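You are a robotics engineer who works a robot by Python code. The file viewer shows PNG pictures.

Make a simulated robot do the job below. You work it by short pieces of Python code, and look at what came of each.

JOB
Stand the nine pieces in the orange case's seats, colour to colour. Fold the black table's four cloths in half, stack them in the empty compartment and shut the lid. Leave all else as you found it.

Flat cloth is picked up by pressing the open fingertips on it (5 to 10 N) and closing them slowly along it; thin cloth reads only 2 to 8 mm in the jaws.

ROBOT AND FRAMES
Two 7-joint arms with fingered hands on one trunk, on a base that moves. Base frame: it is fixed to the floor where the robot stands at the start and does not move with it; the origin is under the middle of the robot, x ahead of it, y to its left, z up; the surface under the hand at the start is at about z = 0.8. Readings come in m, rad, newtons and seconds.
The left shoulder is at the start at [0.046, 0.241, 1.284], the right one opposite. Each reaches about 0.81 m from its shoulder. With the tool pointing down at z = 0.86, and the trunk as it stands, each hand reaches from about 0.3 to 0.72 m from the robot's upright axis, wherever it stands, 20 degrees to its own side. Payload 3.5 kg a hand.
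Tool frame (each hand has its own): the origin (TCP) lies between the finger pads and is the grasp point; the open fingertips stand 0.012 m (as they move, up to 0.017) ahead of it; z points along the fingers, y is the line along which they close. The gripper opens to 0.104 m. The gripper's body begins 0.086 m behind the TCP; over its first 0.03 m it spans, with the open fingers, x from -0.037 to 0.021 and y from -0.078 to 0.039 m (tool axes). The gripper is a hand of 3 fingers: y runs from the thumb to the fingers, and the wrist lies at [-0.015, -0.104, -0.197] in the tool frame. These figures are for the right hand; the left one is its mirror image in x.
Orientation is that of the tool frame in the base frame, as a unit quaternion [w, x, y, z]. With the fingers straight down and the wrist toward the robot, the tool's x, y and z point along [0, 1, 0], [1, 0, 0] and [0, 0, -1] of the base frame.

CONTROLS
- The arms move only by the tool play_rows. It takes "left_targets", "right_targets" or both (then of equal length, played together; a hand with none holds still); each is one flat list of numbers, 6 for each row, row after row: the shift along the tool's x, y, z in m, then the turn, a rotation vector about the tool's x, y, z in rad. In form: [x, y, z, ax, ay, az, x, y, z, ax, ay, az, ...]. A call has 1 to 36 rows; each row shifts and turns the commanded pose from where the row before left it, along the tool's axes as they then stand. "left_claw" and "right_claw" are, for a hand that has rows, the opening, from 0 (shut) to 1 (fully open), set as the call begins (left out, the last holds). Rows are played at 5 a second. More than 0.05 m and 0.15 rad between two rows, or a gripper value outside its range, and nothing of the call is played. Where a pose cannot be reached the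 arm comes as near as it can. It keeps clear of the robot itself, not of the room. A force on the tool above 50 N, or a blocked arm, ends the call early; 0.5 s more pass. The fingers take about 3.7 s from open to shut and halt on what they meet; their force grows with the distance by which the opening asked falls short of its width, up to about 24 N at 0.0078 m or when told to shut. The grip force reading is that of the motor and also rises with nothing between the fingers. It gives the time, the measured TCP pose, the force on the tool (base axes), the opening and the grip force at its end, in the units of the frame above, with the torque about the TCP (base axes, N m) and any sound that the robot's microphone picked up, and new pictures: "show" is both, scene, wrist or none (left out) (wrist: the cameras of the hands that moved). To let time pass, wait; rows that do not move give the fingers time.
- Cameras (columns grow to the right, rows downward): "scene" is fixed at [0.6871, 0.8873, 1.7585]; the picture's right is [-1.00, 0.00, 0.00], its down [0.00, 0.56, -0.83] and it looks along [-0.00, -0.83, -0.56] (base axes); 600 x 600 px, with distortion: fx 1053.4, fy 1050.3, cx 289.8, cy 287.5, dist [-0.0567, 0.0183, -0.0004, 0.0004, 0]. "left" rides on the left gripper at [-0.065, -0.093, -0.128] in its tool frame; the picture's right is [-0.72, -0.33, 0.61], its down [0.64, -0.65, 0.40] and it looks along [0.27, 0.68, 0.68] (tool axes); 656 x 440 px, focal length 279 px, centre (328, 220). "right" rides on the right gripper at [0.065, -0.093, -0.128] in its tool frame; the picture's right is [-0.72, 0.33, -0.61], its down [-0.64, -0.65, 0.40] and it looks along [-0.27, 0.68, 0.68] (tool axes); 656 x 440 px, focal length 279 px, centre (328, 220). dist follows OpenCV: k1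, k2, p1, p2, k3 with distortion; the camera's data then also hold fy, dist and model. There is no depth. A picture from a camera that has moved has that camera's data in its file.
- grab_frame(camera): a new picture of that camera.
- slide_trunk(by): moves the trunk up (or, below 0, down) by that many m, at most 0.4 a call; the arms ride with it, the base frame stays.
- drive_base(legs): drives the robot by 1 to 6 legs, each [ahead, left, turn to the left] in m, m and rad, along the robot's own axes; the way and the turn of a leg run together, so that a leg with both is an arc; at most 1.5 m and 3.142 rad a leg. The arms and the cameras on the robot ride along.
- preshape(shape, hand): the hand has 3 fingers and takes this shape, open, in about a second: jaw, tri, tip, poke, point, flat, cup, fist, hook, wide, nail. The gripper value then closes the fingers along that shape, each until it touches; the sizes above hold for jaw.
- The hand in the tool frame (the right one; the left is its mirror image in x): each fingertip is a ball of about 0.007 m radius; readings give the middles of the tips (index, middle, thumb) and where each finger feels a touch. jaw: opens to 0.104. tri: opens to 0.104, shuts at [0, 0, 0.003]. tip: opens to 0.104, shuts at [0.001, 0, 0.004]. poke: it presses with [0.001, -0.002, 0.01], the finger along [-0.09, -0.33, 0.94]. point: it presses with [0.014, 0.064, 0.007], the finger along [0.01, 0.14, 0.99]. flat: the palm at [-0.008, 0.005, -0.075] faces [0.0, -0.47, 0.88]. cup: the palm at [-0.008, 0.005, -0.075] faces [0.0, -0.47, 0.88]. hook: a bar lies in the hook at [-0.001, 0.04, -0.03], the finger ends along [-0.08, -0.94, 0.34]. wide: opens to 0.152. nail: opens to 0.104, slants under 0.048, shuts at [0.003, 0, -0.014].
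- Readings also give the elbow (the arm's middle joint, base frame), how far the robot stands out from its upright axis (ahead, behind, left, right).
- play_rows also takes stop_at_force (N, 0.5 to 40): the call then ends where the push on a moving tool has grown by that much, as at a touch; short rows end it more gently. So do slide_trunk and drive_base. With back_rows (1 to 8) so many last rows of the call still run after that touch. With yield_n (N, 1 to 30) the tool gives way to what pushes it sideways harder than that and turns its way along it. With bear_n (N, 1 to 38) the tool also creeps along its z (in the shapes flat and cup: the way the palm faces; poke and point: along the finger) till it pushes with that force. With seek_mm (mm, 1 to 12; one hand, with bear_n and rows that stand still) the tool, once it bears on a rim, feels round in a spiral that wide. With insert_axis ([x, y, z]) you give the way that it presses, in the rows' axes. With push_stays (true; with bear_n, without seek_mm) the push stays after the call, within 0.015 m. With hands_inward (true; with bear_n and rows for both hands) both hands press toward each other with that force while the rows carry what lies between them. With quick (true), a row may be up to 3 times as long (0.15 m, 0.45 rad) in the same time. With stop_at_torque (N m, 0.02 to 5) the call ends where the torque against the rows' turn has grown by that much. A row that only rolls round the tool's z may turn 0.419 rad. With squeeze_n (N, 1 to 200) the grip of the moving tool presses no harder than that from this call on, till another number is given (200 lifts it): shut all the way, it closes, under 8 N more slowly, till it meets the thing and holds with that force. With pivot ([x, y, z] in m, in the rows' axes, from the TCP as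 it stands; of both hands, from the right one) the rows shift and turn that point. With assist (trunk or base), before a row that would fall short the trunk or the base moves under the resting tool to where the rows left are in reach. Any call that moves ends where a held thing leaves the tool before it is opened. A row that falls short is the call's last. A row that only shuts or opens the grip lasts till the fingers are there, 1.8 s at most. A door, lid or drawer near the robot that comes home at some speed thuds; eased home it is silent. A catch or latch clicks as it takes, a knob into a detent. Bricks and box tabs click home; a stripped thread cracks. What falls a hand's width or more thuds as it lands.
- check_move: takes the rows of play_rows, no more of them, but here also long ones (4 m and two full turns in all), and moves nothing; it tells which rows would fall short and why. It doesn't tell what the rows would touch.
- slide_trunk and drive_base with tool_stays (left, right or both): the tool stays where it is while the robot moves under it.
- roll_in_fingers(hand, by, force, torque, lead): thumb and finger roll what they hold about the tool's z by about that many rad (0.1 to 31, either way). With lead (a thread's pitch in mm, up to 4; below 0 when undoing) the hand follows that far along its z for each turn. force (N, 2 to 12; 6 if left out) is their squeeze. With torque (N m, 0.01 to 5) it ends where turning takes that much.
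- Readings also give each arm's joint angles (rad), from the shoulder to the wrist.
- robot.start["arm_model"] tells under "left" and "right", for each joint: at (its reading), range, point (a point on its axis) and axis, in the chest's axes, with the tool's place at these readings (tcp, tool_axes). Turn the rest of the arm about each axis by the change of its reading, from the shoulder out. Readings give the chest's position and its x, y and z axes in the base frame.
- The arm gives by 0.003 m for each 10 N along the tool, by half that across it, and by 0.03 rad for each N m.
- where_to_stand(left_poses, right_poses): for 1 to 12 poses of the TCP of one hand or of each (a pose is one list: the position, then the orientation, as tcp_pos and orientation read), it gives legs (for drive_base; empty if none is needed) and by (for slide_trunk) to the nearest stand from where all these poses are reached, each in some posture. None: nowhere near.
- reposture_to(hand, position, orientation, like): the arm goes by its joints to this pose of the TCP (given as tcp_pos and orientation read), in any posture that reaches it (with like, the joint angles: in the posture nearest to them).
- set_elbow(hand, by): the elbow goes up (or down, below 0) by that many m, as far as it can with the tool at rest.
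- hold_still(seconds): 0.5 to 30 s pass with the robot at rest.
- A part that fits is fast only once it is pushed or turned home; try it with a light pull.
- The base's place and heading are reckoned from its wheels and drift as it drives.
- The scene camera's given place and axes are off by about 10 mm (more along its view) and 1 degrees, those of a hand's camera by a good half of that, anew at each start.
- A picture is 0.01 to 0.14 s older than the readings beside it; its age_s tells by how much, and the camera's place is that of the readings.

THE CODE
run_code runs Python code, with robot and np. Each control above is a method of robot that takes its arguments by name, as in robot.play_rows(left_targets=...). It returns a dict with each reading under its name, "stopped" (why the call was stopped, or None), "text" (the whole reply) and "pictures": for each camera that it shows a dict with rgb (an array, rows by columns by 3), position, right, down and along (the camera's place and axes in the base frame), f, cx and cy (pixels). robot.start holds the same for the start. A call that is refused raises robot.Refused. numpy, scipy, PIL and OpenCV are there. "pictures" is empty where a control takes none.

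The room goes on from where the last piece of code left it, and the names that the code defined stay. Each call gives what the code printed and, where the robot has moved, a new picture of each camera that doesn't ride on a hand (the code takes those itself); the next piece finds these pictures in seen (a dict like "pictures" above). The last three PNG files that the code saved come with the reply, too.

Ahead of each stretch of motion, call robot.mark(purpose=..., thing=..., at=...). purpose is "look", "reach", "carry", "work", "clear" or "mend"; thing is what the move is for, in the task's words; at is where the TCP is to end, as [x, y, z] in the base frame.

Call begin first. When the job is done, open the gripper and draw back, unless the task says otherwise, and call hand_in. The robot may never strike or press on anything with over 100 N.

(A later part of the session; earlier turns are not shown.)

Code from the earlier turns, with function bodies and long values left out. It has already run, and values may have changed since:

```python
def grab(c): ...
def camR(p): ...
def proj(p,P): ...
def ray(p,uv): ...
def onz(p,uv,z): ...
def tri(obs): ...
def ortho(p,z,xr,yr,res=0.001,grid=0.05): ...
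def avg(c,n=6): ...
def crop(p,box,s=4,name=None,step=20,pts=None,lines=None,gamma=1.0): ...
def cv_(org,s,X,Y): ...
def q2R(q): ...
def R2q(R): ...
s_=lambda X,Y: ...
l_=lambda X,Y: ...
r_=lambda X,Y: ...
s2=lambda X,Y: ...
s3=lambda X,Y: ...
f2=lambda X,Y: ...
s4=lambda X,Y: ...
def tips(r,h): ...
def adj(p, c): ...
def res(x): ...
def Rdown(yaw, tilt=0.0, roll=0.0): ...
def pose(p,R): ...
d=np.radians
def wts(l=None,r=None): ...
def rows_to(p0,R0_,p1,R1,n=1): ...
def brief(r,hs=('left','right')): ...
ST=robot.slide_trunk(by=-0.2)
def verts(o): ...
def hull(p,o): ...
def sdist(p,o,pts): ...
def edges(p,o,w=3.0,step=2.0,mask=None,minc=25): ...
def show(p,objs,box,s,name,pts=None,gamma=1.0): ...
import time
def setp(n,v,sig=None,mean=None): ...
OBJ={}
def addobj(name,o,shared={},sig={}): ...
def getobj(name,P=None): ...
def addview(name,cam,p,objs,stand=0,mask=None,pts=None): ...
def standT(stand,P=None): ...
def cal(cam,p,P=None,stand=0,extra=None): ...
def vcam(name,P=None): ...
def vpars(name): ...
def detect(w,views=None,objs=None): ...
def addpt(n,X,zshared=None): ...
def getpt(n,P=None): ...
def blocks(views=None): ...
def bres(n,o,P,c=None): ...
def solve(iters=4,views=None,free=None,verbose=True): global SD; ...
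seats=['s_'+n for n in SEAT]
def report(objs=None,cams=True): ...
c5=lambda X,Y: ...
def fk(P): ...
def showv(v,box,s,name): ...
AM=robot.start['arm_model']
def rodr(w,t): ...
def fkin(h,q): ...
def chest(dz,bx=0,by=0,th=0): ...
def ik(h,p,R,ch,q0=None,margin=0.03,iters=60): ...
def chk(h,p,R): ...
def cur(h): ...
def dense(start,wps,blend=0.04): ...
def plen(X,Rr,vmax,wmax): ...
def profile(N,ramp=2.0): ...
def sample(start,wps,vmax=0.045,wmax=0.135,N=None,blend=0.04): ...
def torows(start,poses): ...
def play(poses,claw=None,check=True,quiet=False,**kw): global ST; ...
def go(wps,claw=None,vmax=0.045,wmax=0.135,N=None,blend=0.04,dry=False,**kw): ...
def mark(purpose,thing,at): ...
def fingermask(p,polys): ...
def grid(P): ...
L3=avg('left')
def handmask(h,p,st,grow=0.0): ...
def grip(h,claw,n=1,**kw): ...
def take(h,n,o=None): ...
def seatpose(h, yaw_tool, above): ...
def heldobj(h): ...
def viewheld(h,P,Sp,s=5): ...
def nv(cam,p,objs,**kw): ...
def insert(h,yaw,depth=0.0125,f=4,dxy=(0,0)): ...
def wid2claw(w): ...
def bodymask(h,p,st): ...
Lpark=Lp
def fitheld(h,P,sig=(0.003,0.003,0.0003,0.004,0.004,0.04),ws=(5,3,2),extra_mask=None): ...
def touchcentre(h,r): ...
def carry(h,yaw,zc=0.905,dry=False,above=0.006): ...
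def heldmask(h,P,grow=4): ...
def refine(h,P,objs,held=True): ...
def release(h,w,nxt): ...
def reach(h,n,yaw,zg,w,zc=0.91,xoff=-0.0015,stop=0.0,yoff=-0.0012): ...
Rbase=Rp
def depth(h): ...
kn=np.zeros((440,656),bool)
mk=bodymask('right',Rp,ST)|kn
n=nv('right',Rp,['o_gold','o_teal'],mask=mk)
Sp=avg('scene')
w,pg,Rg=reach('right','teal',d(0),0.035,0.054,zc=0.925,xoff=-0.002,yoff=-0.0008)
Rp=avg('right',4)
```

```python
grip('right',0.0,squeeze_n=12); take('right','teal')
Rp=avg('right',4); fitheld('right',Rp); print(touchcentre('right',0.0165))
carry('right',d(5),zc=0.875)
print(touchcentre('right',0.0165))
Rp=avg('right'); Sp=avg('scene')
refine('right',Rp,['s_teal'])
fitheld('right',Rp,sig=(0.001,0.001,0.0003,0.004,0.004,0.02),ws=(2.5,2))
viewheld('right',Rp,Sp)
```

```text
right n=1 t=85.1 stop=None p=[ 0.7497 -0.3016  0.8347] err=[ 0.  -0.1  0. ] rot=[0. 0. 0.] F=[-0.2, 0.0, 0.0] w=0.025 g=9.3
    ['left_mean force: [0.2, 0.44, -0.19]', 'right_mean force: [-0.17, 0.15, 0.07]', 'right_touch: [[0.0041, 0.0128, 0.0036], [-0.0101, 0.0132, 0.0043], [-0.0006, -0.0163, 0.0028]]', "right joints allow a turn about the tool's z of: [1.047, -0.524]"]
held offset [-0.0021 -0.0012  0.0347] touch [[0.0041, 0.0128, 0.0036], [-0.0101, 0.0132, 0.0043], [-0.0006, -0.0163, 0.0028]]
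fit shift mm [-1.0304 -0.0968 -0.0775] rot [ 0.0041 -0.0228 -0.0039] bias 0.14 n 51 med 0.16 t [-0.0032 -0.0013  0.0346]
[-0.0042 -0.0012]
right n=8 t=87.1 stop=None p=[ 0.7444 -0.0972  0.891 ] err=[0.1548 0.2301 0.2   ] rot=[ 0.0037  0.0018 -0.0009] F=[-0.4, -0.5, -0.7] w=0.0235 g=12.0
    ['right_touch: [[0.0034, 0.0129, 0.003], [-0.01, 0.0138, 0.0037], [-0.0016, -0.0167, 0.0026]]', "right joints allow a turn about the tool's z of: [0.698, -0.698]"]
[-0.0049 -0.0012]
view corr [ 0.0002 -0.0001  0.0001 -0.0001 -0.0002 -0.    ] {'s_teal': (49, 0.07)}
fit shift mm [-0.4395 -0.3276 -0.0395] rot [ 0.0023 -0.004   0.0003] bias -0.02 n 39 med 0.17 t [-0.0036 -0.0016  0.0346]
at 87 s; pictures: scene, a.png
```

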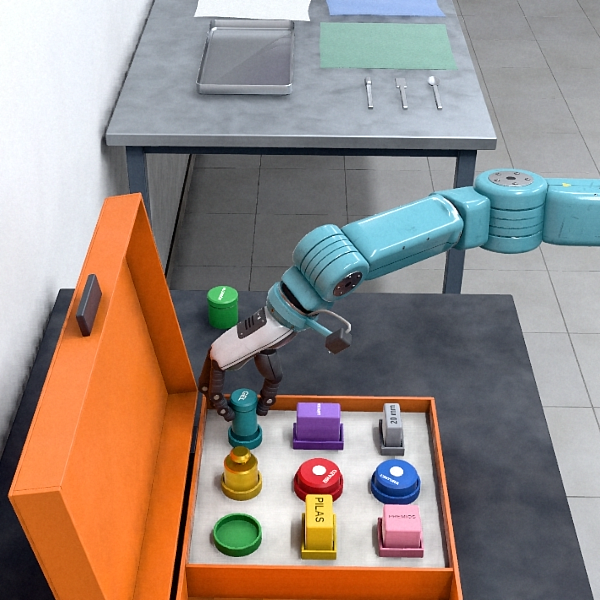

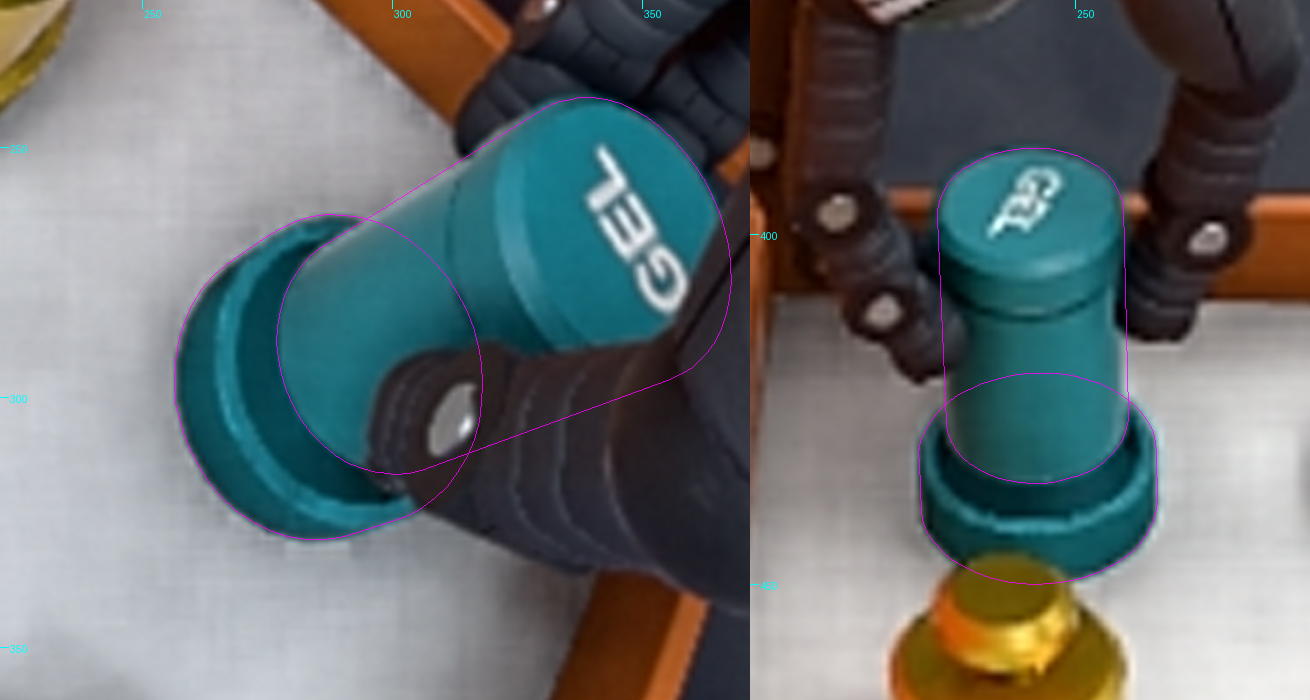

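```python
insert('right',d(5),depth=0.011,f=3.5)
assert depth('right')>0.007
release('right',0.043,None)
for dz,bx in [(-0.2,0),(-0.24,0),(-0.27,0),(-0.3,0),(-0.2,0.05),(-0.2,0.08)]:
    print(dz,bx,[(round(r[1],3),r[0][3].round(2),r[2][2].round(2)) for r in [ik('right',p,Rdown(d(y)),chest(dz,bx),ST['right_joint angles']) for p,y in [([.788,-.402,.835],-15),([.788,-.402,.93],-15),([.747,.067,.875],24),([.747,.067,.94],24)]]])
c1=cal('left',L3); c2=cal('right',Rbase)
for z in (0.2,0.25,0.3,0.35):
    print(z,'anchorL',onz(c1,[f2(1078,381),f2(1016,226)],z).round(3),'anchorR',onz(c2,[f2(146,322),f2(25,124)],z).round(3))
```

```text
correction mm [ 0.0434  0.0743 -2.235 ]
right n=5 t=88.9 stop=stopped in row 5 (right hand): the force on the tool changed by as much as was asked; the commanded pose now lies on the row's line, as far along as the tool got p=[ 0.7444 -0.0969  0.8765] err=[-0.0434  0.2257  2.735 ] rot=[-0.0004  0.0038 -0.0008] F=[-0.3, -0.2, 1.1] w=0.0236 g=12.2
    ['right_touch: [[0.0054, 0.0131, 0.004], [-0.0094, 0.0131, 0.0035], [-0.0001, -0.0169, 0.0031]]', "right joints allow a turn about the tool's z of: [0.698, -0.698]", "stopped in row 5 (right hand): the force on the tool changed by as much as was asked; the commanded pose now lies on the row's line, as far along as the tool got"]
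bottom under rim mm 8.3 off [-0.1776  0.2116] [[0.0054, 0.0131, 0.004], [-0.0094, 0.0131, 0.0035], [-0.0001, -0.0169, 0.0031]]
right n=1 t=90.2 stop=None p=[ 0.7443 -0.0968  0.8762] err=[-0.1  0.1 -0.3] rot=[0. 0. 0.] F=[-0.2, 0.1, 0.1] w=0.0388 g=0.0
    ['left_mean force: [0.49, 0.42, -0.06]', 'right_mean force: [-0.24, 0.07, 0.67]', "right joints allow a turn about the tool's z of: [0.698, -0.698]"]
-0.2 0 [(np.float64(0.012), np.float64(0.15), np.float64(1.05)), (np.float64(0.012), np.float64(0.13), np.float64(1.1)), (np.float64(0.031), np.float64(0.36), np.float64(1.08)), (np.float64(0.031), np.float64(0.36), np.float64(1.11))]
-0.24 0 [(np.float64(0.001), np.float64(0.2), np.float64(1.04)), (np.float64(0.006), np.float64(0.2), np.float64(1.08)), (np.float64(0.01), np.float64(0.2), np.float64(1.06)), (np.float64(0.029), np.float64(0.36), np.float64(1.09))]
-0.27 0 [(np.float64(0.0), np.float64(0.52), np.float64(1.01)), (np.float64(0.003), np.float64(0.2), np.float64(1.07)), (np.float64(0.006), np.float64(0.2), np.float64(1.04)), (np.float64(0.016), np.float64(0.06), np.float64(1.07))]
-0.3 0 [(np.float64(0.0), np.float64(0.64), np.float64(0.99)), (np.float64(0.002), np.float64(0.2), np.float64(1.06)), (np.float64(0.003), np.float64(0.2), np.float64(1.03)), (np.float64(0.016), np.float64(0.06), np.float64(1.05))]
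-0.2 0.05 [(np.float64(0.0), np.float64(0.89), np.float64(1.04)), (np.float64(0.0), np.float64(0.89), np.float64(1.09)), (np.float64(0.0), np.float64(0.76), np.float64(1.06)), (np.float64(0.0), np.float64(0.72), np.float64(1.1))]
-0.2 0.08 [(np.float64(0.0), np.float64(1.14), np.float64(1.04)), (np.float64(0.0), np.float64(1.14), np.float64(1.08)), (np.float64(0.0), np.float64(1.03), np.float64(1.06)), (np.float64(0.0), np.float64(1.0), np.float64(1.09))]
0.2 anchorL [[ 0.146  0.04   0.2  ]
 [ 0.05  -0.221  0.2  ]] anchorR [[ 0.039 -0.131  0.2  ]
 [-0.225 -0.031  0.2  ]]
0.25 anchorL [[ 0.158  0.065  0.25 ]
 [ 0.068 -0.179  0.25 ]] anchorR [[ 0.063 -0.153  0.25 ]
 [-0.183 -0.06   0.25 ]]
0.3 anchorL [[ 0.171  0.089  0.3  ]
 [ 0.087 -0.137  0.3  ]] anchorR [[ 0.087 -0.175  0.3  ]
 [-0.142 -0.088  0.3  ]]
0.35 anchorL [[ 0.183  0.114  0.35 ]
 [ 0.106 -0.096  0.35 ]] anchorR [[ 0.111 -0.196  0.35 ]
 [-0.101 -0.117  0.35 ]]
at 90 s; pictures: scene
```

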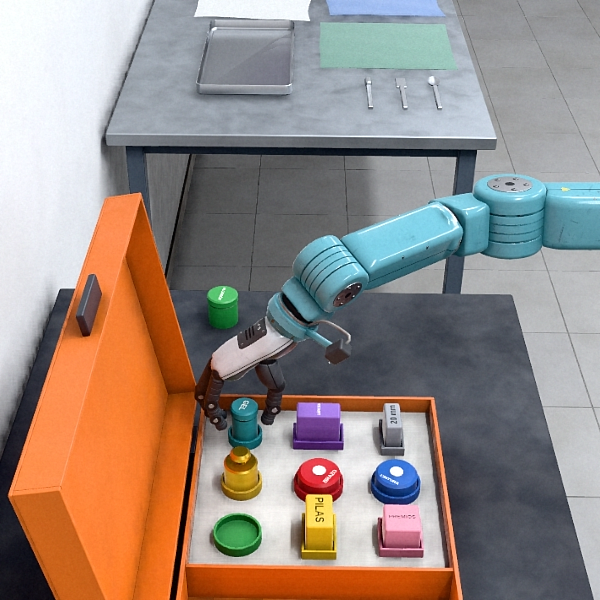

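```python
cL=cal('left',Lpark); cL0=vcam('L0'); cL2=vcam('L2'); cL1=vcam('L1')
print('white',onz(cL,[f2(769,478),f2(1284,828),f2(565,766)],0.801))
print('pink',onz(cL,[f2(586,342),f2(728,462),f2(532,713)],0.801))
print('green',onz(cL,[f2(504,755),f2(302,746),f2(416,579)],0.801),onz(cL0,[f2(566,731),f2(446,818),f2(437,650)],0.801))
print('yellow',onz(cL,[f2(539,817)],0.801),onz(cL0,[f2(581,777),f2(450,848)],0.801))
print('case rim',onz(cL,[f2(657,292),f2(1030,447),f2(800,108),f2(1278,95)],0.858))
print('floor',onz(cL,[f2(820,157),f2(1208,180),f2(718,305)],0.806), 'outer bottom',onz(cL,[f2(1046,494)],0.80))
print('table left',onz(cL0,[f2(412,612),f2(412,870)],0.80),onz(cL,[f2(267,760),f2(269,870)],0.80),'front',onz(cL2,[f2(1310,305),f2(875,878)],0.8))
im=ortho(cL,0.801,(0.3,1.1),(0.0,1.05),0.001); im.save('a.png')
crop(Lpark,(300,30,656,260),4,'b.png',50)
```

```text
white [[0.6513 0.3828 0.801 ]
 [0.3883 0.3855 0.801 ]
 [0.6515 0.6335 0.801 ]]
pink [[0.9543 0.3691 0.801 ]
 [0.69   0.3897 0.801 ]
 [0.7063 0.6387 0.801 ]]
green [[0.705  0.6785 0.801 ]
 [0.9657 0.933  0.801 ]
 [0.9669 0.6984 0.801 ]] [[0.7023 0.6766 0.801 ]
 [0.7022 0.9276 0.801 ]
 [0.9595 0.927  0.801 ]]
yellow [[0.6445 0.671  0.801 ]] [[0.6437 0.6678 0.801 ]
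 [0.6639 0.9226 0.801 ]]
case rim [[0.8108 0.3069 0.858 ]
 [0.5074 0.3112 0.858 ]
 [0.7921 0.1248 0.858 ]
 [0.5096 0.1297 0.858 ]]
floor [[0.7994 0.1254 0.806 ]
 [0.531  0.1298 0.806 ]
 [0.7985 0.2809 0.806 ]] outer bottom [[0.5082 0.3125 0.8   ]]
table left [[1.0786 0.9969 0.8   ]
 [0.6696 1.0107 0.8   ]] [[1.0167 1.0058 0.8   ]
 [0.881  1.008  0.8   ]] front [[0.3456 0.1368 0.8   ]
 [0.35   0.3854 0.8   ]]
at 90 s; pictures: a.png, b.png
```

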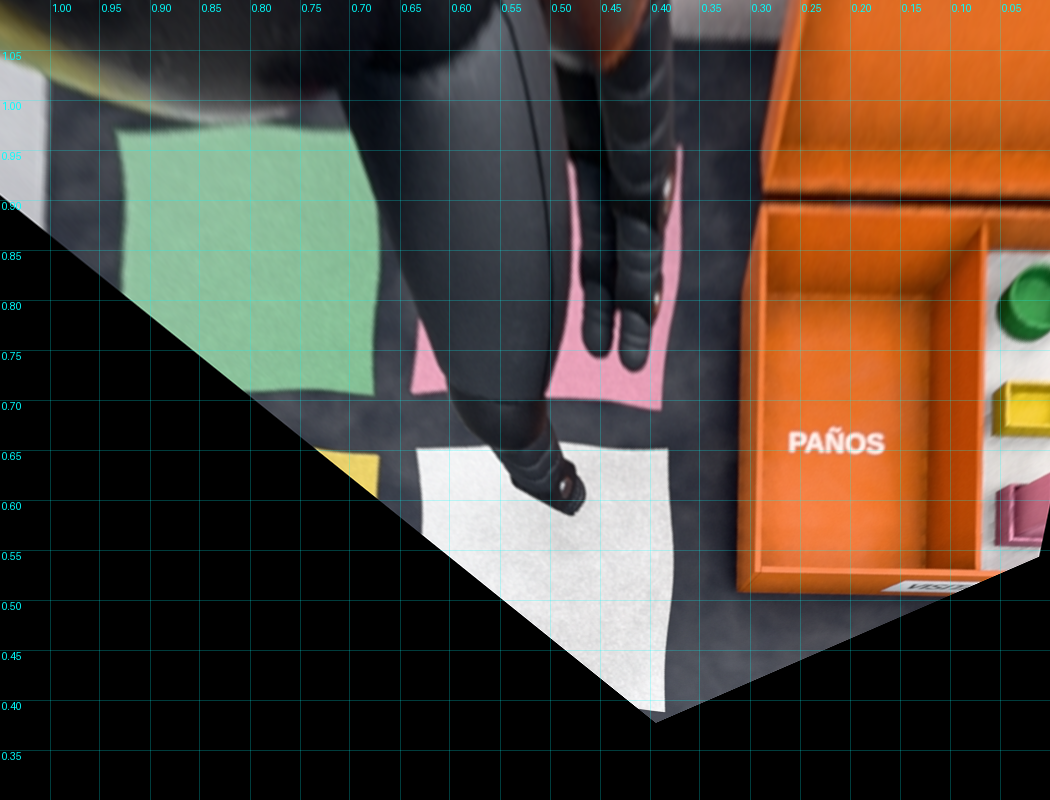

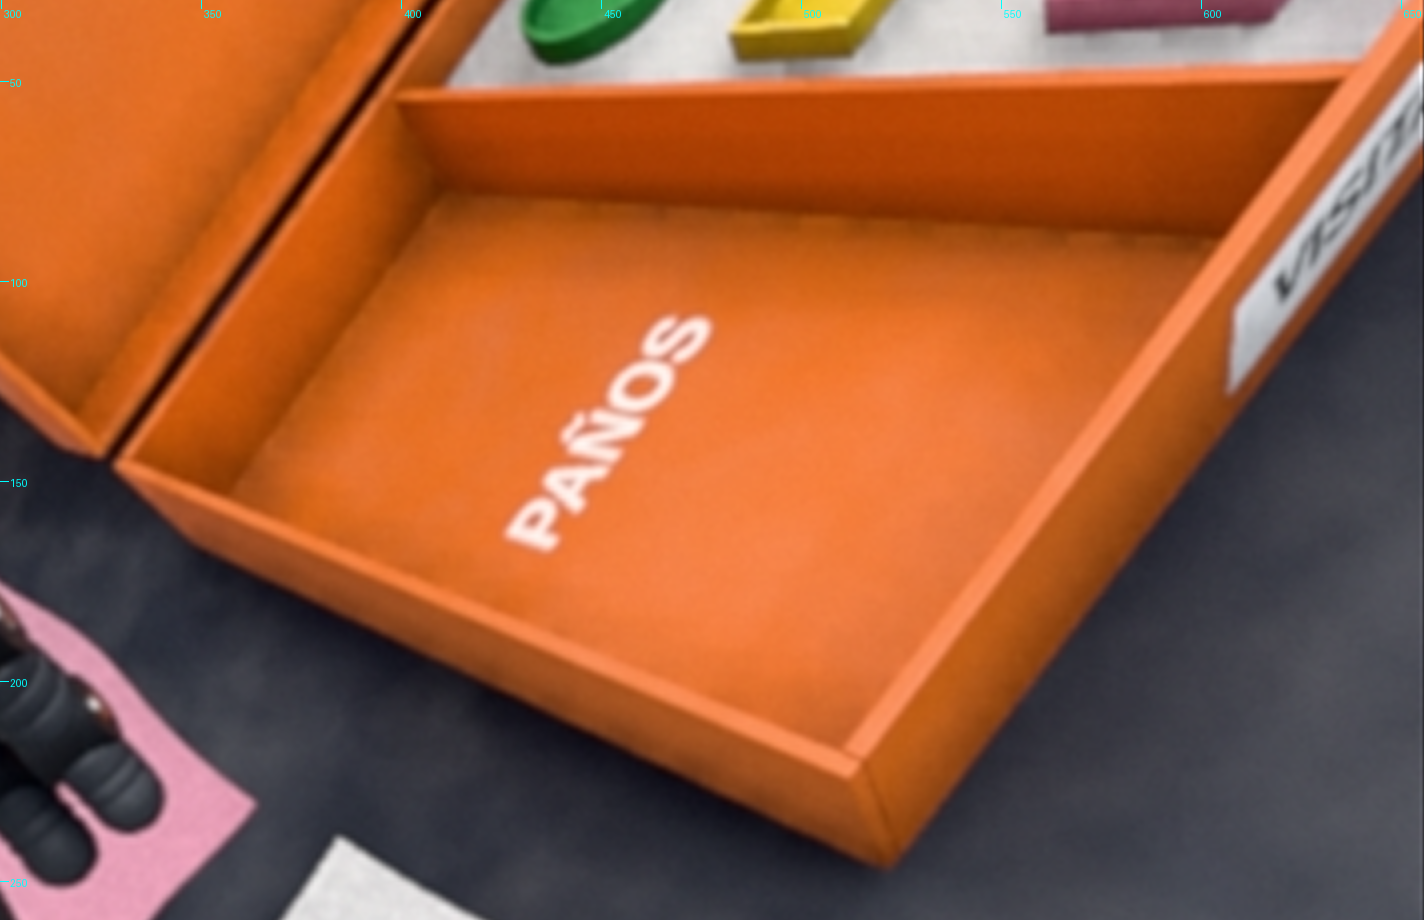

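```python
def segd(a,b,c,e):
    t=np.linspace(0,1,9)[:,None]; A=a+t*(b-a); B=c+t*(e-c); return np.linalg.norm(A[:,None]-B[None],axis=2).min()
Q0={'right':[1.33,0.81,-1.06,1.49,0.86,-1.15,0.63],'left':[1.33,0.81,-1.06,1.49,0.86,-1.15,0.63]}
def feas(cfg,bx,by,th,dz):
    ch=chest(dz,bx,by,th); pc,Rc=ch; W={};qs={};m=9
    for h,(p,R) in cfg.items():
        sh=pc+Rc@np.array(AM[h]['point'][1]); wr=np.array(p)+R@np.array([-0.015*(1 if h=='right' else -1),-0.104,-0.197]); dd=np.linalg.norm(wr-sh)
        if dd>0.565 or dd<0.22: return None
        W[h]=(sh,wr)
    for h,(p,R) in cfg.items():
        q,e,el=ik(h,p,R,ch,Q0[h],margin=0.08,iters=40)
        if e>0.002: return None
        sh,wr=W[h]; W[h]=(el,wr); qs[h]=q
        dt=segd(el,wr,pc,pc-0.4*Rc[:,2])
        if dt<0.2 or el[2]<0.93: return None
    if len(W)==2 and segd(*W['left'],*W['right'])<0.12: return None
    return qs
def pickcfg(cx,cy,z=0.812): return {'right':([cx,cy-0.1,z],Rdown(0)),'left':([cx,cy+0.1,z],Rdown(0))}
def placecfg(y,z,tilt=0): return {'right':([0.557,y,z],Rdown(d(-91),tilt)),'left':([0.757,y,z],Rdown(d(-91),tilt))}
sets={'white':[pickcfg(.52,.508),pickcfg(.52,.508,1.0)],'pink':[pickcfg(.83,.505),pickcfg(.80,.505,0.97)],'yellow':[pickcfg(.525,.80),pickcfg(.525,.80,1.0)],'green':[pickcfg(.835,.803),pickcfg(.80,.803,0.97)],'place':[placecfg(.14,1.0),placecfg(.14,.92),placecfg(.26,.84)]}
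FE={k:set() for k in sets}; t0=time.time()
for dz in (-0.1,-0.15,-0.2):
  for th in (0,-15,-30,-45,-60):
    for bx in (0.05,0.1,0.15,0.2):
      for by in np.arange(0.1,1.01,0.1):
        for k,cs in sets.items():
            if all(feas(c,bx,by,d(th),dz) is not None for c in cs): FE[k].add((dz,th,bx,round(by,1)))
print(time.time()-t0)
for k in FE:
    print(k)
    for dz in (-0.1,-0.15,-0.2):
        for th in (0,-15,-30,-45,-60):
            s={bx:[float(b[3]) for b in sorted(FE[k]) if b[:3]==(dz,th,bx)] for bx in (0.05,0.1,0.15,0.2)}
            s={a:(b[0],b[-1]) for a,b in s.items() if b}
            if s: print('  ',dz,th,s)
```

```text
5.427870273590088
white
   -0.1 0 {0.05: (0.3, 0.7), 0.1: (0.5, 0.5)}
   -0.1 -15 {0.05: (0.6, 0.8), 0.1: (0.6, 0.8), 0.15: (0.7, 0.8), 0.2: (0.8, 0.8)}
   -0.1 -30 {0.05: (0.7, 0.9), 0.1: (0.7, 0.9), 0.15: (0.7, 0.9), 0.2: (0.8, 0.9)}
   -0.1 -45 {0.05: (0.8, 0.8), 0.1: (0.8, 0.9), 0.15: (0.8, 0.9), 0.2: (0.8, 1.0)}
   -0.1 -60 {0.2: (0.9, 0.9)}
   -0.15 0 {0.05: (0.3, 0.7), 0.1: (0.5, 0.5)}
   -0.15 -15 {0.05: (0.6, 0.8), 0.1: (0.6, 0.8), 0.15: (0.8, 0.8)}
   -0.15 -30 {0.05: (0.7, 0.9), 0.1: (0.7, 0.9), 0.15: (0.7, 0.9), 0.2: (0.8, 0.9)}
   -0.15 -45 {0.05: (0.8, 0.9), 0.1: (0.8, 0.9), 0.15: (0.8, 1.0), 0.2: (0.8, 1.0)}
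   -0.15 -60 {0.15: (0.9, 0.9), 0.2: (0.9, 0.9)}
   -0.2 0 {0.05: (0.3, 0.7)}
   -0.2 -15 {0.05: (0.6, 0.8), 0.1: (0.7, 0.8), 0.15: (0.8, 0.8)}
   -0.2 -30 {0.05: (0.7, 0.9), 0.1: (0.7, 0.9), 0.15: (0.8, 0.9), 0.2: (0.8, 0.9)}
   -0.2 -45 {0.05: (0.8, 0.9), 0.1: (0.8, 1.0), 0.15: (0.8, 1.0), 0.2: (0.9, 1.0)}
   -0.2 -60 {0.15: (0.9, 0.9), 0.2: (0.9, 1.0)}
pink
   -0.1 0 {0.15: (0.5, 0.5), 0.2: (0.4, 0.6)}
   -0.1 -15 {0.2: (0.5, 0.7)}
   -0.15 0 {0.1: (0.5, 0.5), 0.15: (0.4, 0.6), 0.2: (0.3, 0.7)}
   -0.15 -15 {0.15: (0.6, 0.6), 0.2: (0.5, 0.8)}
   -0.2 0 {0.1: (0.5, 0.5), 0.15: (0.4, 0.6), 0.2: (0.3, 0.7)}
   -0.2 -15 {0.15: (0.5, 0.7), 0.2: (0.4, 0.8)}
   -0.2 -30 {0.2: (0.6, 0.7)}
yellow
   -0.1 0 {0.05: (0.6, 1.0), 0.1: (0.6, 1.0)}
   -0.1 -15 {0.05: (0.8, 1.0), 0.1: (0.9, 1.0), 0.15: (1.0, 1.0)}
   -0.1 -30 {0.05: (1.0, 1.0), 0.1: (1.0, 1.0), 0.15: (1.0, 1.0)}
   -0.15 0 {0.05: (0.6, 1.0), 0.1: (0.8, 0.8)}
   -0.15 -15 {0.05: (0.9, 1.0), 0.1: (0.9, 1.0), 0.15: (1.0, 1.0)}
   -0.15 -30 {0.05: (1.0, 1.0), 0.1: (1.0, 1.0), 0.15: (1.0, 1.0)}
   -0.2 0 {0.05: (0.6, 1.0)}
   -0.2 -15 {0.05: (0.9, 1.0), 0.1: (0.9, 1.0)}
   -0.2 -30 {0.05: (1.0, 1.0), 0.1: (1.0, 1.0), 0.15: (1.0, 1.0)}
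green
   -0.1 0 {0.15: (0.8, 0.8), 0.2: (0.7, 0.9)}
   -0.1 -15 {0.2: (0.8, 1.0)}
   -0.15 0 {0.15: (0.7, 0.9), 0.2: (0.6, 1.0)}
   -0.15 -15 {0.2: (0.8, 1.0)}
   -0.2 0 {0.1: (0.8, 0.8), 0.15: (0.7, 0.9), 0.2: (0.6, 1.0)}
   -0.2 -15 {0.15: (0.8, 1.0), 0.2: (0.7, 1.0)}
place
   -0.1 -30 {0.2: (0.4, 0.4)}
   -0.1 -45 {0.2: (0.5, 0.5)}
   -0.15 -30 {0.2: (0.5, 0.5)}
   -0.15 -45 {0.2: (0.5, 0.5)}
   -0.2 -30 {0.2: (0.5, 0.5)}
   -0.2 -45 {0.2: (0.5, 0.5)}
at 90 s; pictures: none, as the robot has not moved
```

```python
def wcfg(cs): return wts(l=[pose(*c['left']) for c in cs],r=[pose(*c['right']) for c in cs])
for k in sets: print(k,repr(wcfg(sets[k])))
def diag(cfg,bx,by,th,dz):
    ch=chest(dz,bx,by,th); pc,Rc=ch; out=[];W={}
    for h,(p,R) in cfg.items():
        q,e,el=ik(h,p,R,ch,Q0[h],margin=0.05,iters=80)
        wr=np.array(p)+R@np.array([-0.015*(1 if h=='right' else -1),-0.104,-0.197]); W[h]=(el,wr)
        out.append(f"{h[0]} e={e:.3f} q={q.round(2)} el={el.round(2)} torso={segd(el,wr,pc,pc-0.4*Rc[:,2]):.2f}")
    print('  ',' | '.join(out),'arms',round(segd(*W['left'],*W['right']),2))
for st in [(0.15,0.5,-45,-0.15),(0.15,0.45,-30,-0.15),(0.15,0.55,-45,-0.15),(0.15,0.6,-60,-0.15),(0.1,0.5,-45,-0.2)]:
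    print(st)
    for c in sets['place']: diag(c,st[0],st[1],d(st[2]),st[3])
```

```text
white 'legs: [[0.15, 0.225, 0.0]]\nby: 0.0'
pink 'legs: [[0.225, 0.45, 0.0]]\nby: 0.1'
yellow 'legs: [[0.15, 0.45, 0.0], [0.0, 0.0, 0.262]]\nby: 0.0'
green 'legs: [[0.225, 0.75, 0.0]]\nby: 0.1'
place 'legs: [[0.225, 0.375, 0.0], [0.0, 0.0, -0.524]]\nby: 0.1'
(0.15, 0.5, -45, -0.15)
   r e=0.000 q=[ 1.95 -0.14 -1.57  1.26  1.2  -1.96  2.08] el=[0.3  0.11 1.18] torso=0.35 | l e=0.000 q=[ 1.66  0.47 -1.04  1.02  1.42 -1.3  -0.33] el=[0.66 0.49 1.11] torso=0.46 arms 0.21
   r e=0.000 q=[ 1.74 -0.13 -1.58  1.28  1.   -1.93  2.12] el=[0.3  0.1  1.12] torso=0.35 | l e=0.000 q=[ 1.51  0.49 -1.07  1.05  1.4  -1.16 -0.36] el=[0.66 0.5  1.07] torso=0.47 arms 0.21
   r e=0.012 q=[ 1.53 -0.35 -1.65  1.25  0.9  -1.96  2.33] el=[0.32 0.17 1.06] torso=0.30 | l e=0.000 q=[ 1.25  0.89 -1.09  1.48  1.45 -0.99 -0.35] el=[0.67 0.63 1.04] torso=0.51 arms 0.21
(0.15, 0.45, -30, -0.15)
   r e=0.000 q=[ 2.1   0.13 -1.74  1.62  1.5  -1.96  2.45] el=[0.35 0.04 1.22] torso=0.36 | l e=0.000 q=[ 1.73  0.1  -1.06  0.7   1.47 -1.29 -0.54] el=[0.62 0.47 1.13] torso=0.41 arms 0.19
   r e=0.000 q=[ 1.9   0.13 -1.75  1.65  1.32 -1.93  2.52] el=[0.36 0.03 1.16] torso=0.36 | l e=0.000 q=[ 1.59  0.13 -1.11  0.74  1.45 -1.16 -0.57] el=[0.62 0.47 1.09] torso=0.41 arms 0.19
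   r e=0.000 q=[ 1.69 -0.21 -1.8   1.43  1.25 -1.94  2.71] el=[0.4  0.13 1.1 ] torso=0.32 | l e=0.000 q=[ 1.35  0.56 -1.15  1.28  1.47 -1.06 -0.51] el=[0.64 0.61 1.03] torso=0.47 arms 0.2
(0.15, 0.55, -45, -0.15)
   r e=0.000 q=[ 1.9  -0.05 -1.51  1.23  1.07 -1.95  1.95] el=[0.29 0.14 1.17] torso=0.37 | l e=0.000 q=[ 1.74  0.24 -1.03  0.63  1.41 -1.27 -0.48] el=[0.63 0.48 1.13] torso=0.43 arms 0.2
   r e=0.000 q=[ 1.64 -0.05 -1.43  1.25  0.8  -1.95  1.94] el=[0.29 0.14 1.1 ] torso=0.37 | l e=0.000 q=[ 1.59  0.26 -1.07  0.69  1.4  -1.13 -0.5 ] el=[0.63 0.48 1.09] torso=0.43 arms 0.2
   r e=0.000 q=[ 1.56 -0.29 -1.66  1.21  0.9  -1.91  2.26] el=[0.32 0.2  1.07] torso=0.32 | l e=0.000 q=[ 1.31  0.72 -1.11  1.32  1.42 -1.01 -0.36] el=[0.67 0.62 1.03] torso=0.49 arms 0.21
(0.15, 0.6, -60, -0.15)
   r e=0.023 q=[ 1.93 -0.35 -1.57  0.84  1.07 -1.67  1.67] el=[0.24 0.23 1.17] torso=0.31 | l e=0.000 q=[ 1.66  0.61 -1.    0.92  1.38 -1.29 -0.32] el=[0.67 0.49 1.12] torso=0.48 arms 0.21
   r e=0.021 q=[ 1.74 -0.35 -1.57  0.85  0.9  -1.62  1.72] el=[0.24 0.23 1.12] torso=0.31 | l e=0.000 q=[ 1.51  0.63 -1.03  0.95  1.38 -1.14 -0.34] el=[0.67 0.5  1.08] torso=0.49 arms 0.21
   r e=0.058 q=[ 1.4  -0.35 -1.47  1.13  0.57 -1.86  1.96] el=[0.23 0.23 1.07] torso=0.31 | l e=0.000 q=[ 1.2   1.05 -1.05  1.46  1.45 -0.92 -0.25] el=[0.7  0.63 1.05] torso=0.52 arms 0.22
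(0.1, 0.5, -45, -0.2)
   r e=0.000 q=[ 2.08 -0.33 -1.51  0.87  1.15 -1.95  1.86] el=[0.28 0.15 1.15] torso=0.32 | l e=0.000 q=[ 1.85  0.38 -0.99  0.7   1.45 -1.4  -0.53] el=[0.61 0.45 1.1 ] torso=0.45 arms 0.19
   r e=0.000 q=[ 1.87 -0.3  -1.5   0.98  0.98 -1.93  1.95] el=[0.29 0.14 1.1 ] torso=0.32 | l e=0.000 q=[ 1.68  0.45 -1.02  0.83  1.45 -1.27 -0.52] el=[0.62 0.47 1.06] torso=0.46 arms 0.19
   r e=0.047 q=[ 1.69 -0.35 -1.58  1.23  0.97 -1.96  2.29] el=[0.29 0.16 1.02] torso=0.30 | l e=0.000 q=[ 1.39  0.88 -1.02  1.36  1.54 -1.13 -0.47] el=[0.64 0.61 1.01] torso=0.51 arms 0.2
at 90 s; pictures: scene
```

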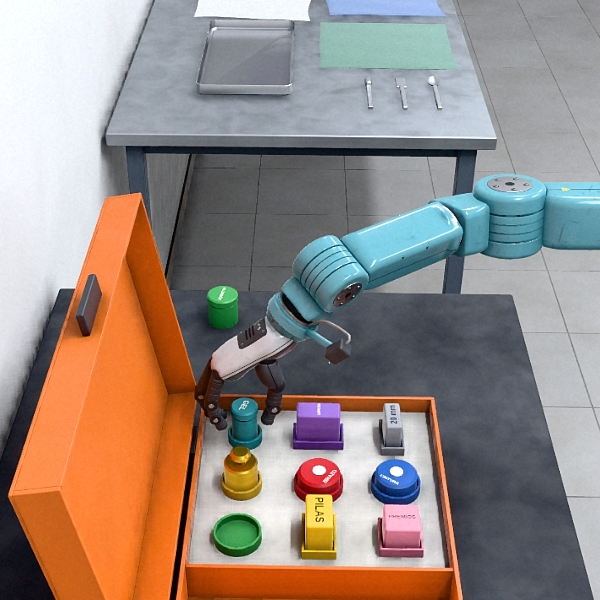

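```python
def plane(c,a,b):
    n=np.cross(ray(c,a)[0],ray(c,b)[0]); n/=np.linalg.norm(n); return n,n@c['position']
def line_at(pl1,pl2,z):
    return np.linalg.solve(np.array([pl1[0],pl2[0],[0,0,1]]),[pl1[1],pl2[1],z])
for nm,a,b in [('A',plane(c1,f2(1020,215),f2(1037,0)),plane(c2,f2(150,315),f2(268,0))),('B',plane(c1,f2(1020,215),f2(1037,0)),plane(c2,f2(142,315),f2(45,0))),('C',plane(c1,f2(1072,372),f2(928,0)),plane(c2,f2(393,245),f2(485,0))),('D',plane(c1,f2(1084,372),f2(1168,0)),plane(c2,f2(376,255),f2(390,0)))]:
    print(nm,[line_at(a,b,z).round(3) for z in (0.28,0.5,0.7,0.8)])
def margin(cfgs,bx,by,th,dz):
    ch=chest(dz,bx,by,th); pc,Rc=ch; m=9
    for cfg in cfgs:
        W={}
        for h,(p,R) in cfg.items():
            sh=pc+Rc@np.array(AM[h]['point'][1]); wr=np.array(p)+R@np.array([-0.015*(1 if h=='right' else -1),-0.104,-0.197]); dd=np.linalg.norm(wr-sh)
            if dd>0.56 or dd<0.22: return -1
        for h,(p,R) in cfg.items():
            best=-1
            for mg in (0.1,0.2,0.3,0.4):
                q,e,el=ik(h,p,R,ch,Q0[h] if best<0 else q,margin=mg,iters=50)
                if e>0.002: break
                best=mg
            m=min(m,best)
            if m<0: return -1
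    return m
def placecfg(y,z,tilt=0,roll=0): return {'right':([0.557,y,z],Rdown(d(-91),tilt,roll)),'left':([0.757,y,z],Rdown(d(-91),tilt,roll))}
print(Rdown(d(-91),0,d(20))[:,2])
for tilt,roll in [(0,0),(15,0),(0,15),(10,15),(0,25)]:
    R_=[]
    for dz in (-0.1,-0.15):
      for th in (-15,-30,-40):
        for bx in (0.15,0.19):
          for by in (0.35,0.4,0.45,0.5,0.55):
            m=margin([placecfg(.14,.98,d(tilt),d(roll)),placecfg(.26,.84,d(tilt),d(roll))],bx,by,d(th),dz)
            if m>0: R_.append((m,dz,th,bx,by))
    print(tilt,roll,len(R_),sorted(R_,reverse=True)[:10])
```

```text
A [array([ 0.073, -0.158,  0.28 ]), array([ 0.068, -0.092,  0.5  ]), array([ 0.063, -0.033,  0.7  ]), array([ 0.061, -0.004,  0.8  ])]
B [array([ 0.069, -0.163,  0.28 ]), array([ 0.016, -0.161,  0.5  ]), array([-0.032, -0.159,  0.7  ]), array([-0.055, -0.158,  0.8  ])]
C [array([0.167, 0.076, 0.28 ]), array([0.171, 0.05 , 0.5  ]), array([0.174, 0.025, 0.7  ]), array([0.175, 0.013, 0.8  ])]
D [array([0.16 , 0.078, 0.28 ]), array([0.104, 0.073, 0.5  ]), array([0.053, 0.069, 0.7  ]), array([0.028, 0.066, 0.8  ])]
[ 0.342  -0.006  -0.9397]
0 0 5 [(0.1, -0.1, -30, 0.19, 0.45), (0.1, -0.1, -40, 0.19, 0.5), (0.1, -0.15, -30, 0.19, 0.45), (0.1, -0.15, -40, 0.19, 0.5), (0.1, -0.15, -40, 0.15, 0.5)]
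15 0 4 [(0.1, -0.1, -30, 0.19, 0.5), (0.1, -0.1, -40, 0.19, 0.55), (0.1, -0.15, -30, 0.19, 0.5), (0.1, -0.15, -40, 0.19, 0.55)]
0 15 10 [(0.2, -0.1, -40, 0.19, 0.55), (0.2, -0.1, -40, 0.15, 0.5), (0.2, -0.15, -40, 0.15, 0.55), (0.2, -0.15, -40, 0.15, 0.5), (0.1, -0.1, -30, 0.15, 0.45), (0.1, -0.1, -30, 0.15, 0.4), (0.1, -0.1, -40, 0.19, 0.5), (0.1, -0.1, -40, 0.19, 0.45), (0.1, -0.15, -40, 0.19, 0.55), (0.1, -0.15, -40, 0.19, 0.5)]
10 15 5 [(0.2, -0.15, -40, 0.15, 0.55), (0.1, -0.1, -30, 0.19, 0.5), (0.1, -0.1, -40, 0.19, 0.55), (0.1, -0.1, -40, 0.15, 0.55), (0.1, -0.15, -40, 0.19, 0.55)]
0 25 11 [(0.2, -0.1, -40, 0.19, 0.55), (0.2, -0.1, -40, 0.15, 0.55), (0.2, -0.15, -40, 0.15, 0.55), (0.1, -0.1, -30, 0.19, 0.5), (0.1, -0.1, -30, 0.15, 0.5), (0.1, -0.1, -30, 0.15, 0.45), (0.1, -0.1, -40, 0.19, 0.5), (0.1, -0.1, -40, 0.19, 0.45), (0.1, -0.1, -40, 0.15, 0.5), (0.1, -0.15, -40, 0.19, 0.55)]
at 90 s; pictures: none, as the robot has not moved
```

```python
for nm,a,b in [('A',plane(c1,f2(1012,215),f2(922,0)),plane(c2,f2(150,315),f2(268,0))),('B',plane(c1,f2(1020,215),f2(1037,0)),plane(c2,f2(142,315),f2(45,0))),('C',plane(c1,f2(1072,372),f2(930,0)),plane(c2,f2(376,255),f2(390,0))),('D',plane(c1,f2(1084,372),f2(1168,0)),plane(c2,f2(393,245),f2(485,0)))]:
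    L=[line_at(a,b,z) for z in (0.28,0.5,0.6,0.7,0.8)]; print(nm,[l.round(3) for l in L],[round(float(np.hypot(*l[:2])),3) for l in L])
crop(L3,(430,0,656,260),4,'a.png',50); crop(Rbase,(0,0,280,220),4,'b.png',50)
for dz in (0.8,0.7,0.6): print(dz,repr(wts(l=[pose([0.93,0.55,dz],Rdown(0))])))
```

```text
A [array([ 0.076, -0.163,  0.28 ]), array([ 0.101, -0.141,  0.5  ]), array([ 0.112, -0.131,  0.6  ]), array([ 0.124, -0.122,  0.7  ]), array([ 0.135, -0.112,  0.8  ])] [0.179, 0.174, 0.173, 0.173, 0.175]
B [array([ 0.069, -0.163,  0.28 ]), array([ 0.016, -0.161,  0.5  ]), array([-0.008, -0.16 ,  0.6  ]), array([-0.032, -0.159,  0.7  ]), array([-0.055, -0.158,  0.8  ])] [0.177, 0.162, 0.16, 0.162, 0.168]
C [array([0.165, 0.072, 0.28 ]), array([0.155, 0.009, 0.5  ]), array([ 0.15 , -0.019,  0.6  ]), array([ 0.145, -0.047,  0.7  ]), array([ 0.14 , -0.076,  0.8  ])] [0.18, 0.155, 0.151, 0.153, 0.16]
D [array([0.164, 0.082, 0.28 ]), array([0.141, 0.11 , 0.5  ]), array([0.13 , 0.123, 0.6  ]), array([0.119, 0.135, 0.7  ]), array([0.109, 0.148, 0.8  ])] [0.184, 0.179, 0.179, 0.18, 0.183]
0.8 'legs: [[0.225, 0.3, 0.0], [0.0, 0.0, -0.524]]\nby: 0.1'
0.7 'legs: [[0.15, 0.45, 0.0], [0.0, 0.0, -1.047]]\nby: 0.0'
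0.6 'legs: [[0.15, 0.525, 0.0], [0.0, 0.0, -1.047]]\nby: 0.0'
at 90 s; pictures: scene, a.png, b.png
```

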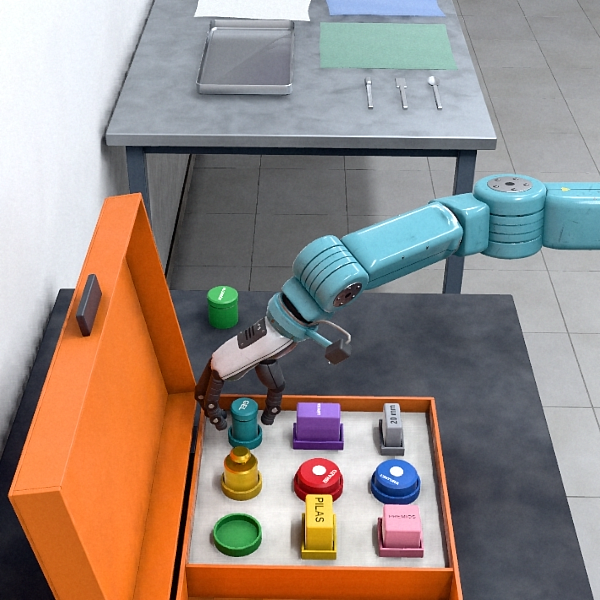

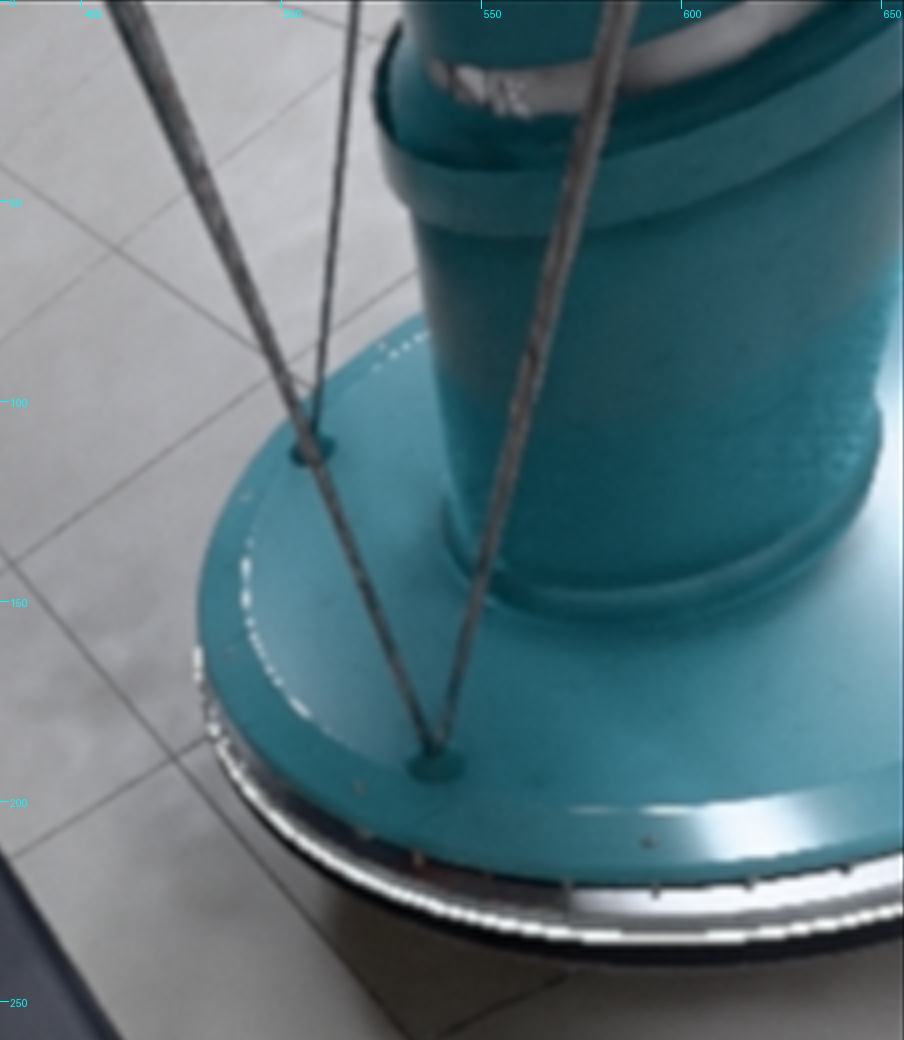

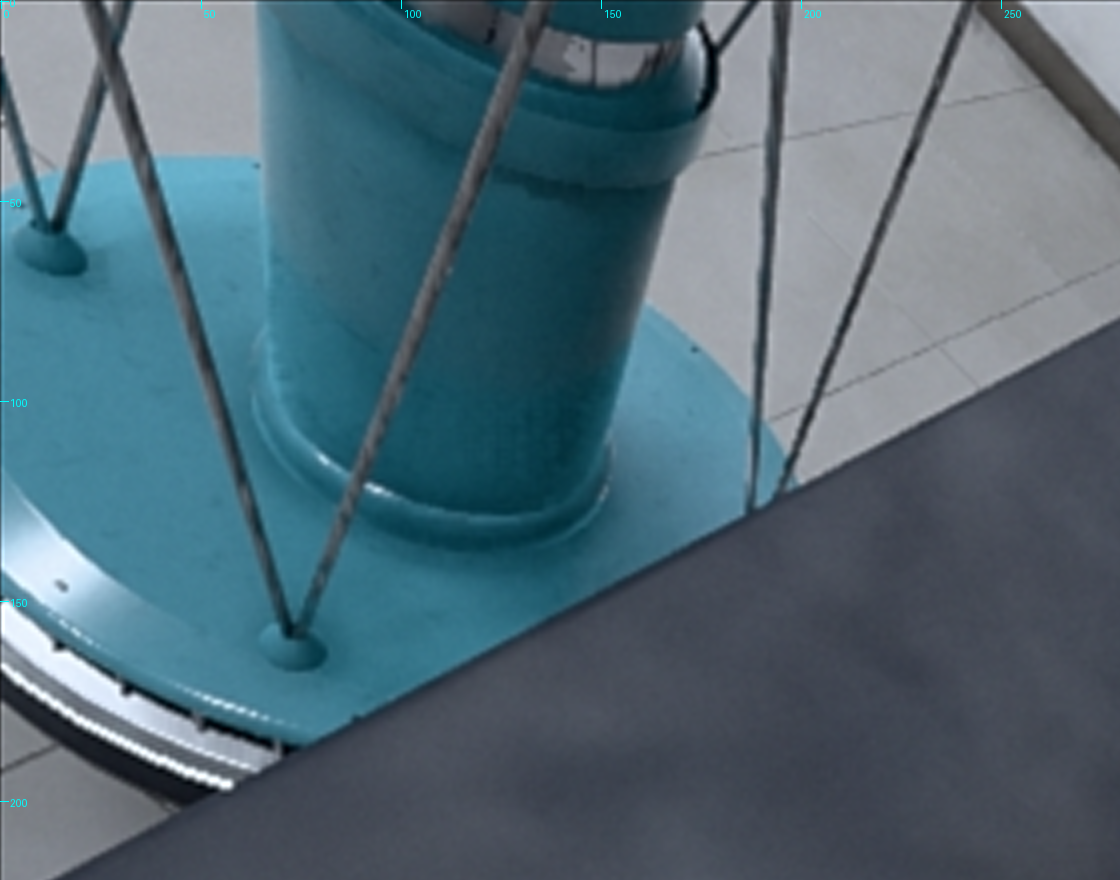

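```python
o=getobj('o_green'); Rg=Rdown(d(-10)); p0,R0_=cur('right')
pre=np.array([o['x']-0.08,o['y']+0.002,0.895])
mark('reach','green piece',[o['x'],o['y'],0.835])
go({'right':[(np.r_[p0[:2],0.935],R0_,0.03),(pre+[0,0.08,0.03],Rg,0.05),(pre,Rg)]},claw={'right':wid2claw(0.066)})
ST=robot.drive_base(legs=[[0.08,0,0]]); brief(ST); print(ST['robot x, y, heading'])
STAND=1
Rp=avg('right'); Lp=avg('left'); Sp=avg('scene',3)
show(cal('right',Rp),[getobj(o) for o in OBJ],(0,0,656,440),2,'a.png'); show(cal('left',Lp),[getobj(o) for o in seats],(0,0,656,440),2,'b.png')
```

```text
right n=10 t=92.7 stop=None p=[ 0.7087 -0.4019  0.8954] err=[ 0.7007 -0.4321  0.4   ] rot=[ 0.0008 -0.0072  0.006 ] F=[-0.1, 0.2, 0.1] w=0.0653 g=0.1
    ["right joints allow a turn about the tool's z of: [1.222, -0.873]"]
t=94.2 stopped=None
 left: p=[0.6103 0.4204 0.9898] F=[0.3, 0.7, -0.3] w=0.0507 g=0.1 elbow=[0.273, 0.531, 1.063] q=[1.37, 1.353, -0.681, 1.761, 1.546, -1.382, 0.014]
 right: p=[ 0.7895 -0.4015  0.896 ] F=[-0.6, 0.1, 0.2] w=0.0654 g=0.0 elbow=[0.409, -0.448, 1.065] q=[1.723, 0.85, -1.346, 1.145, 1.148, -1.1, 0.508]
[0.0815, 0.0015, -0.002]
at 94 s; pictures: scene, a.png, b.png
```

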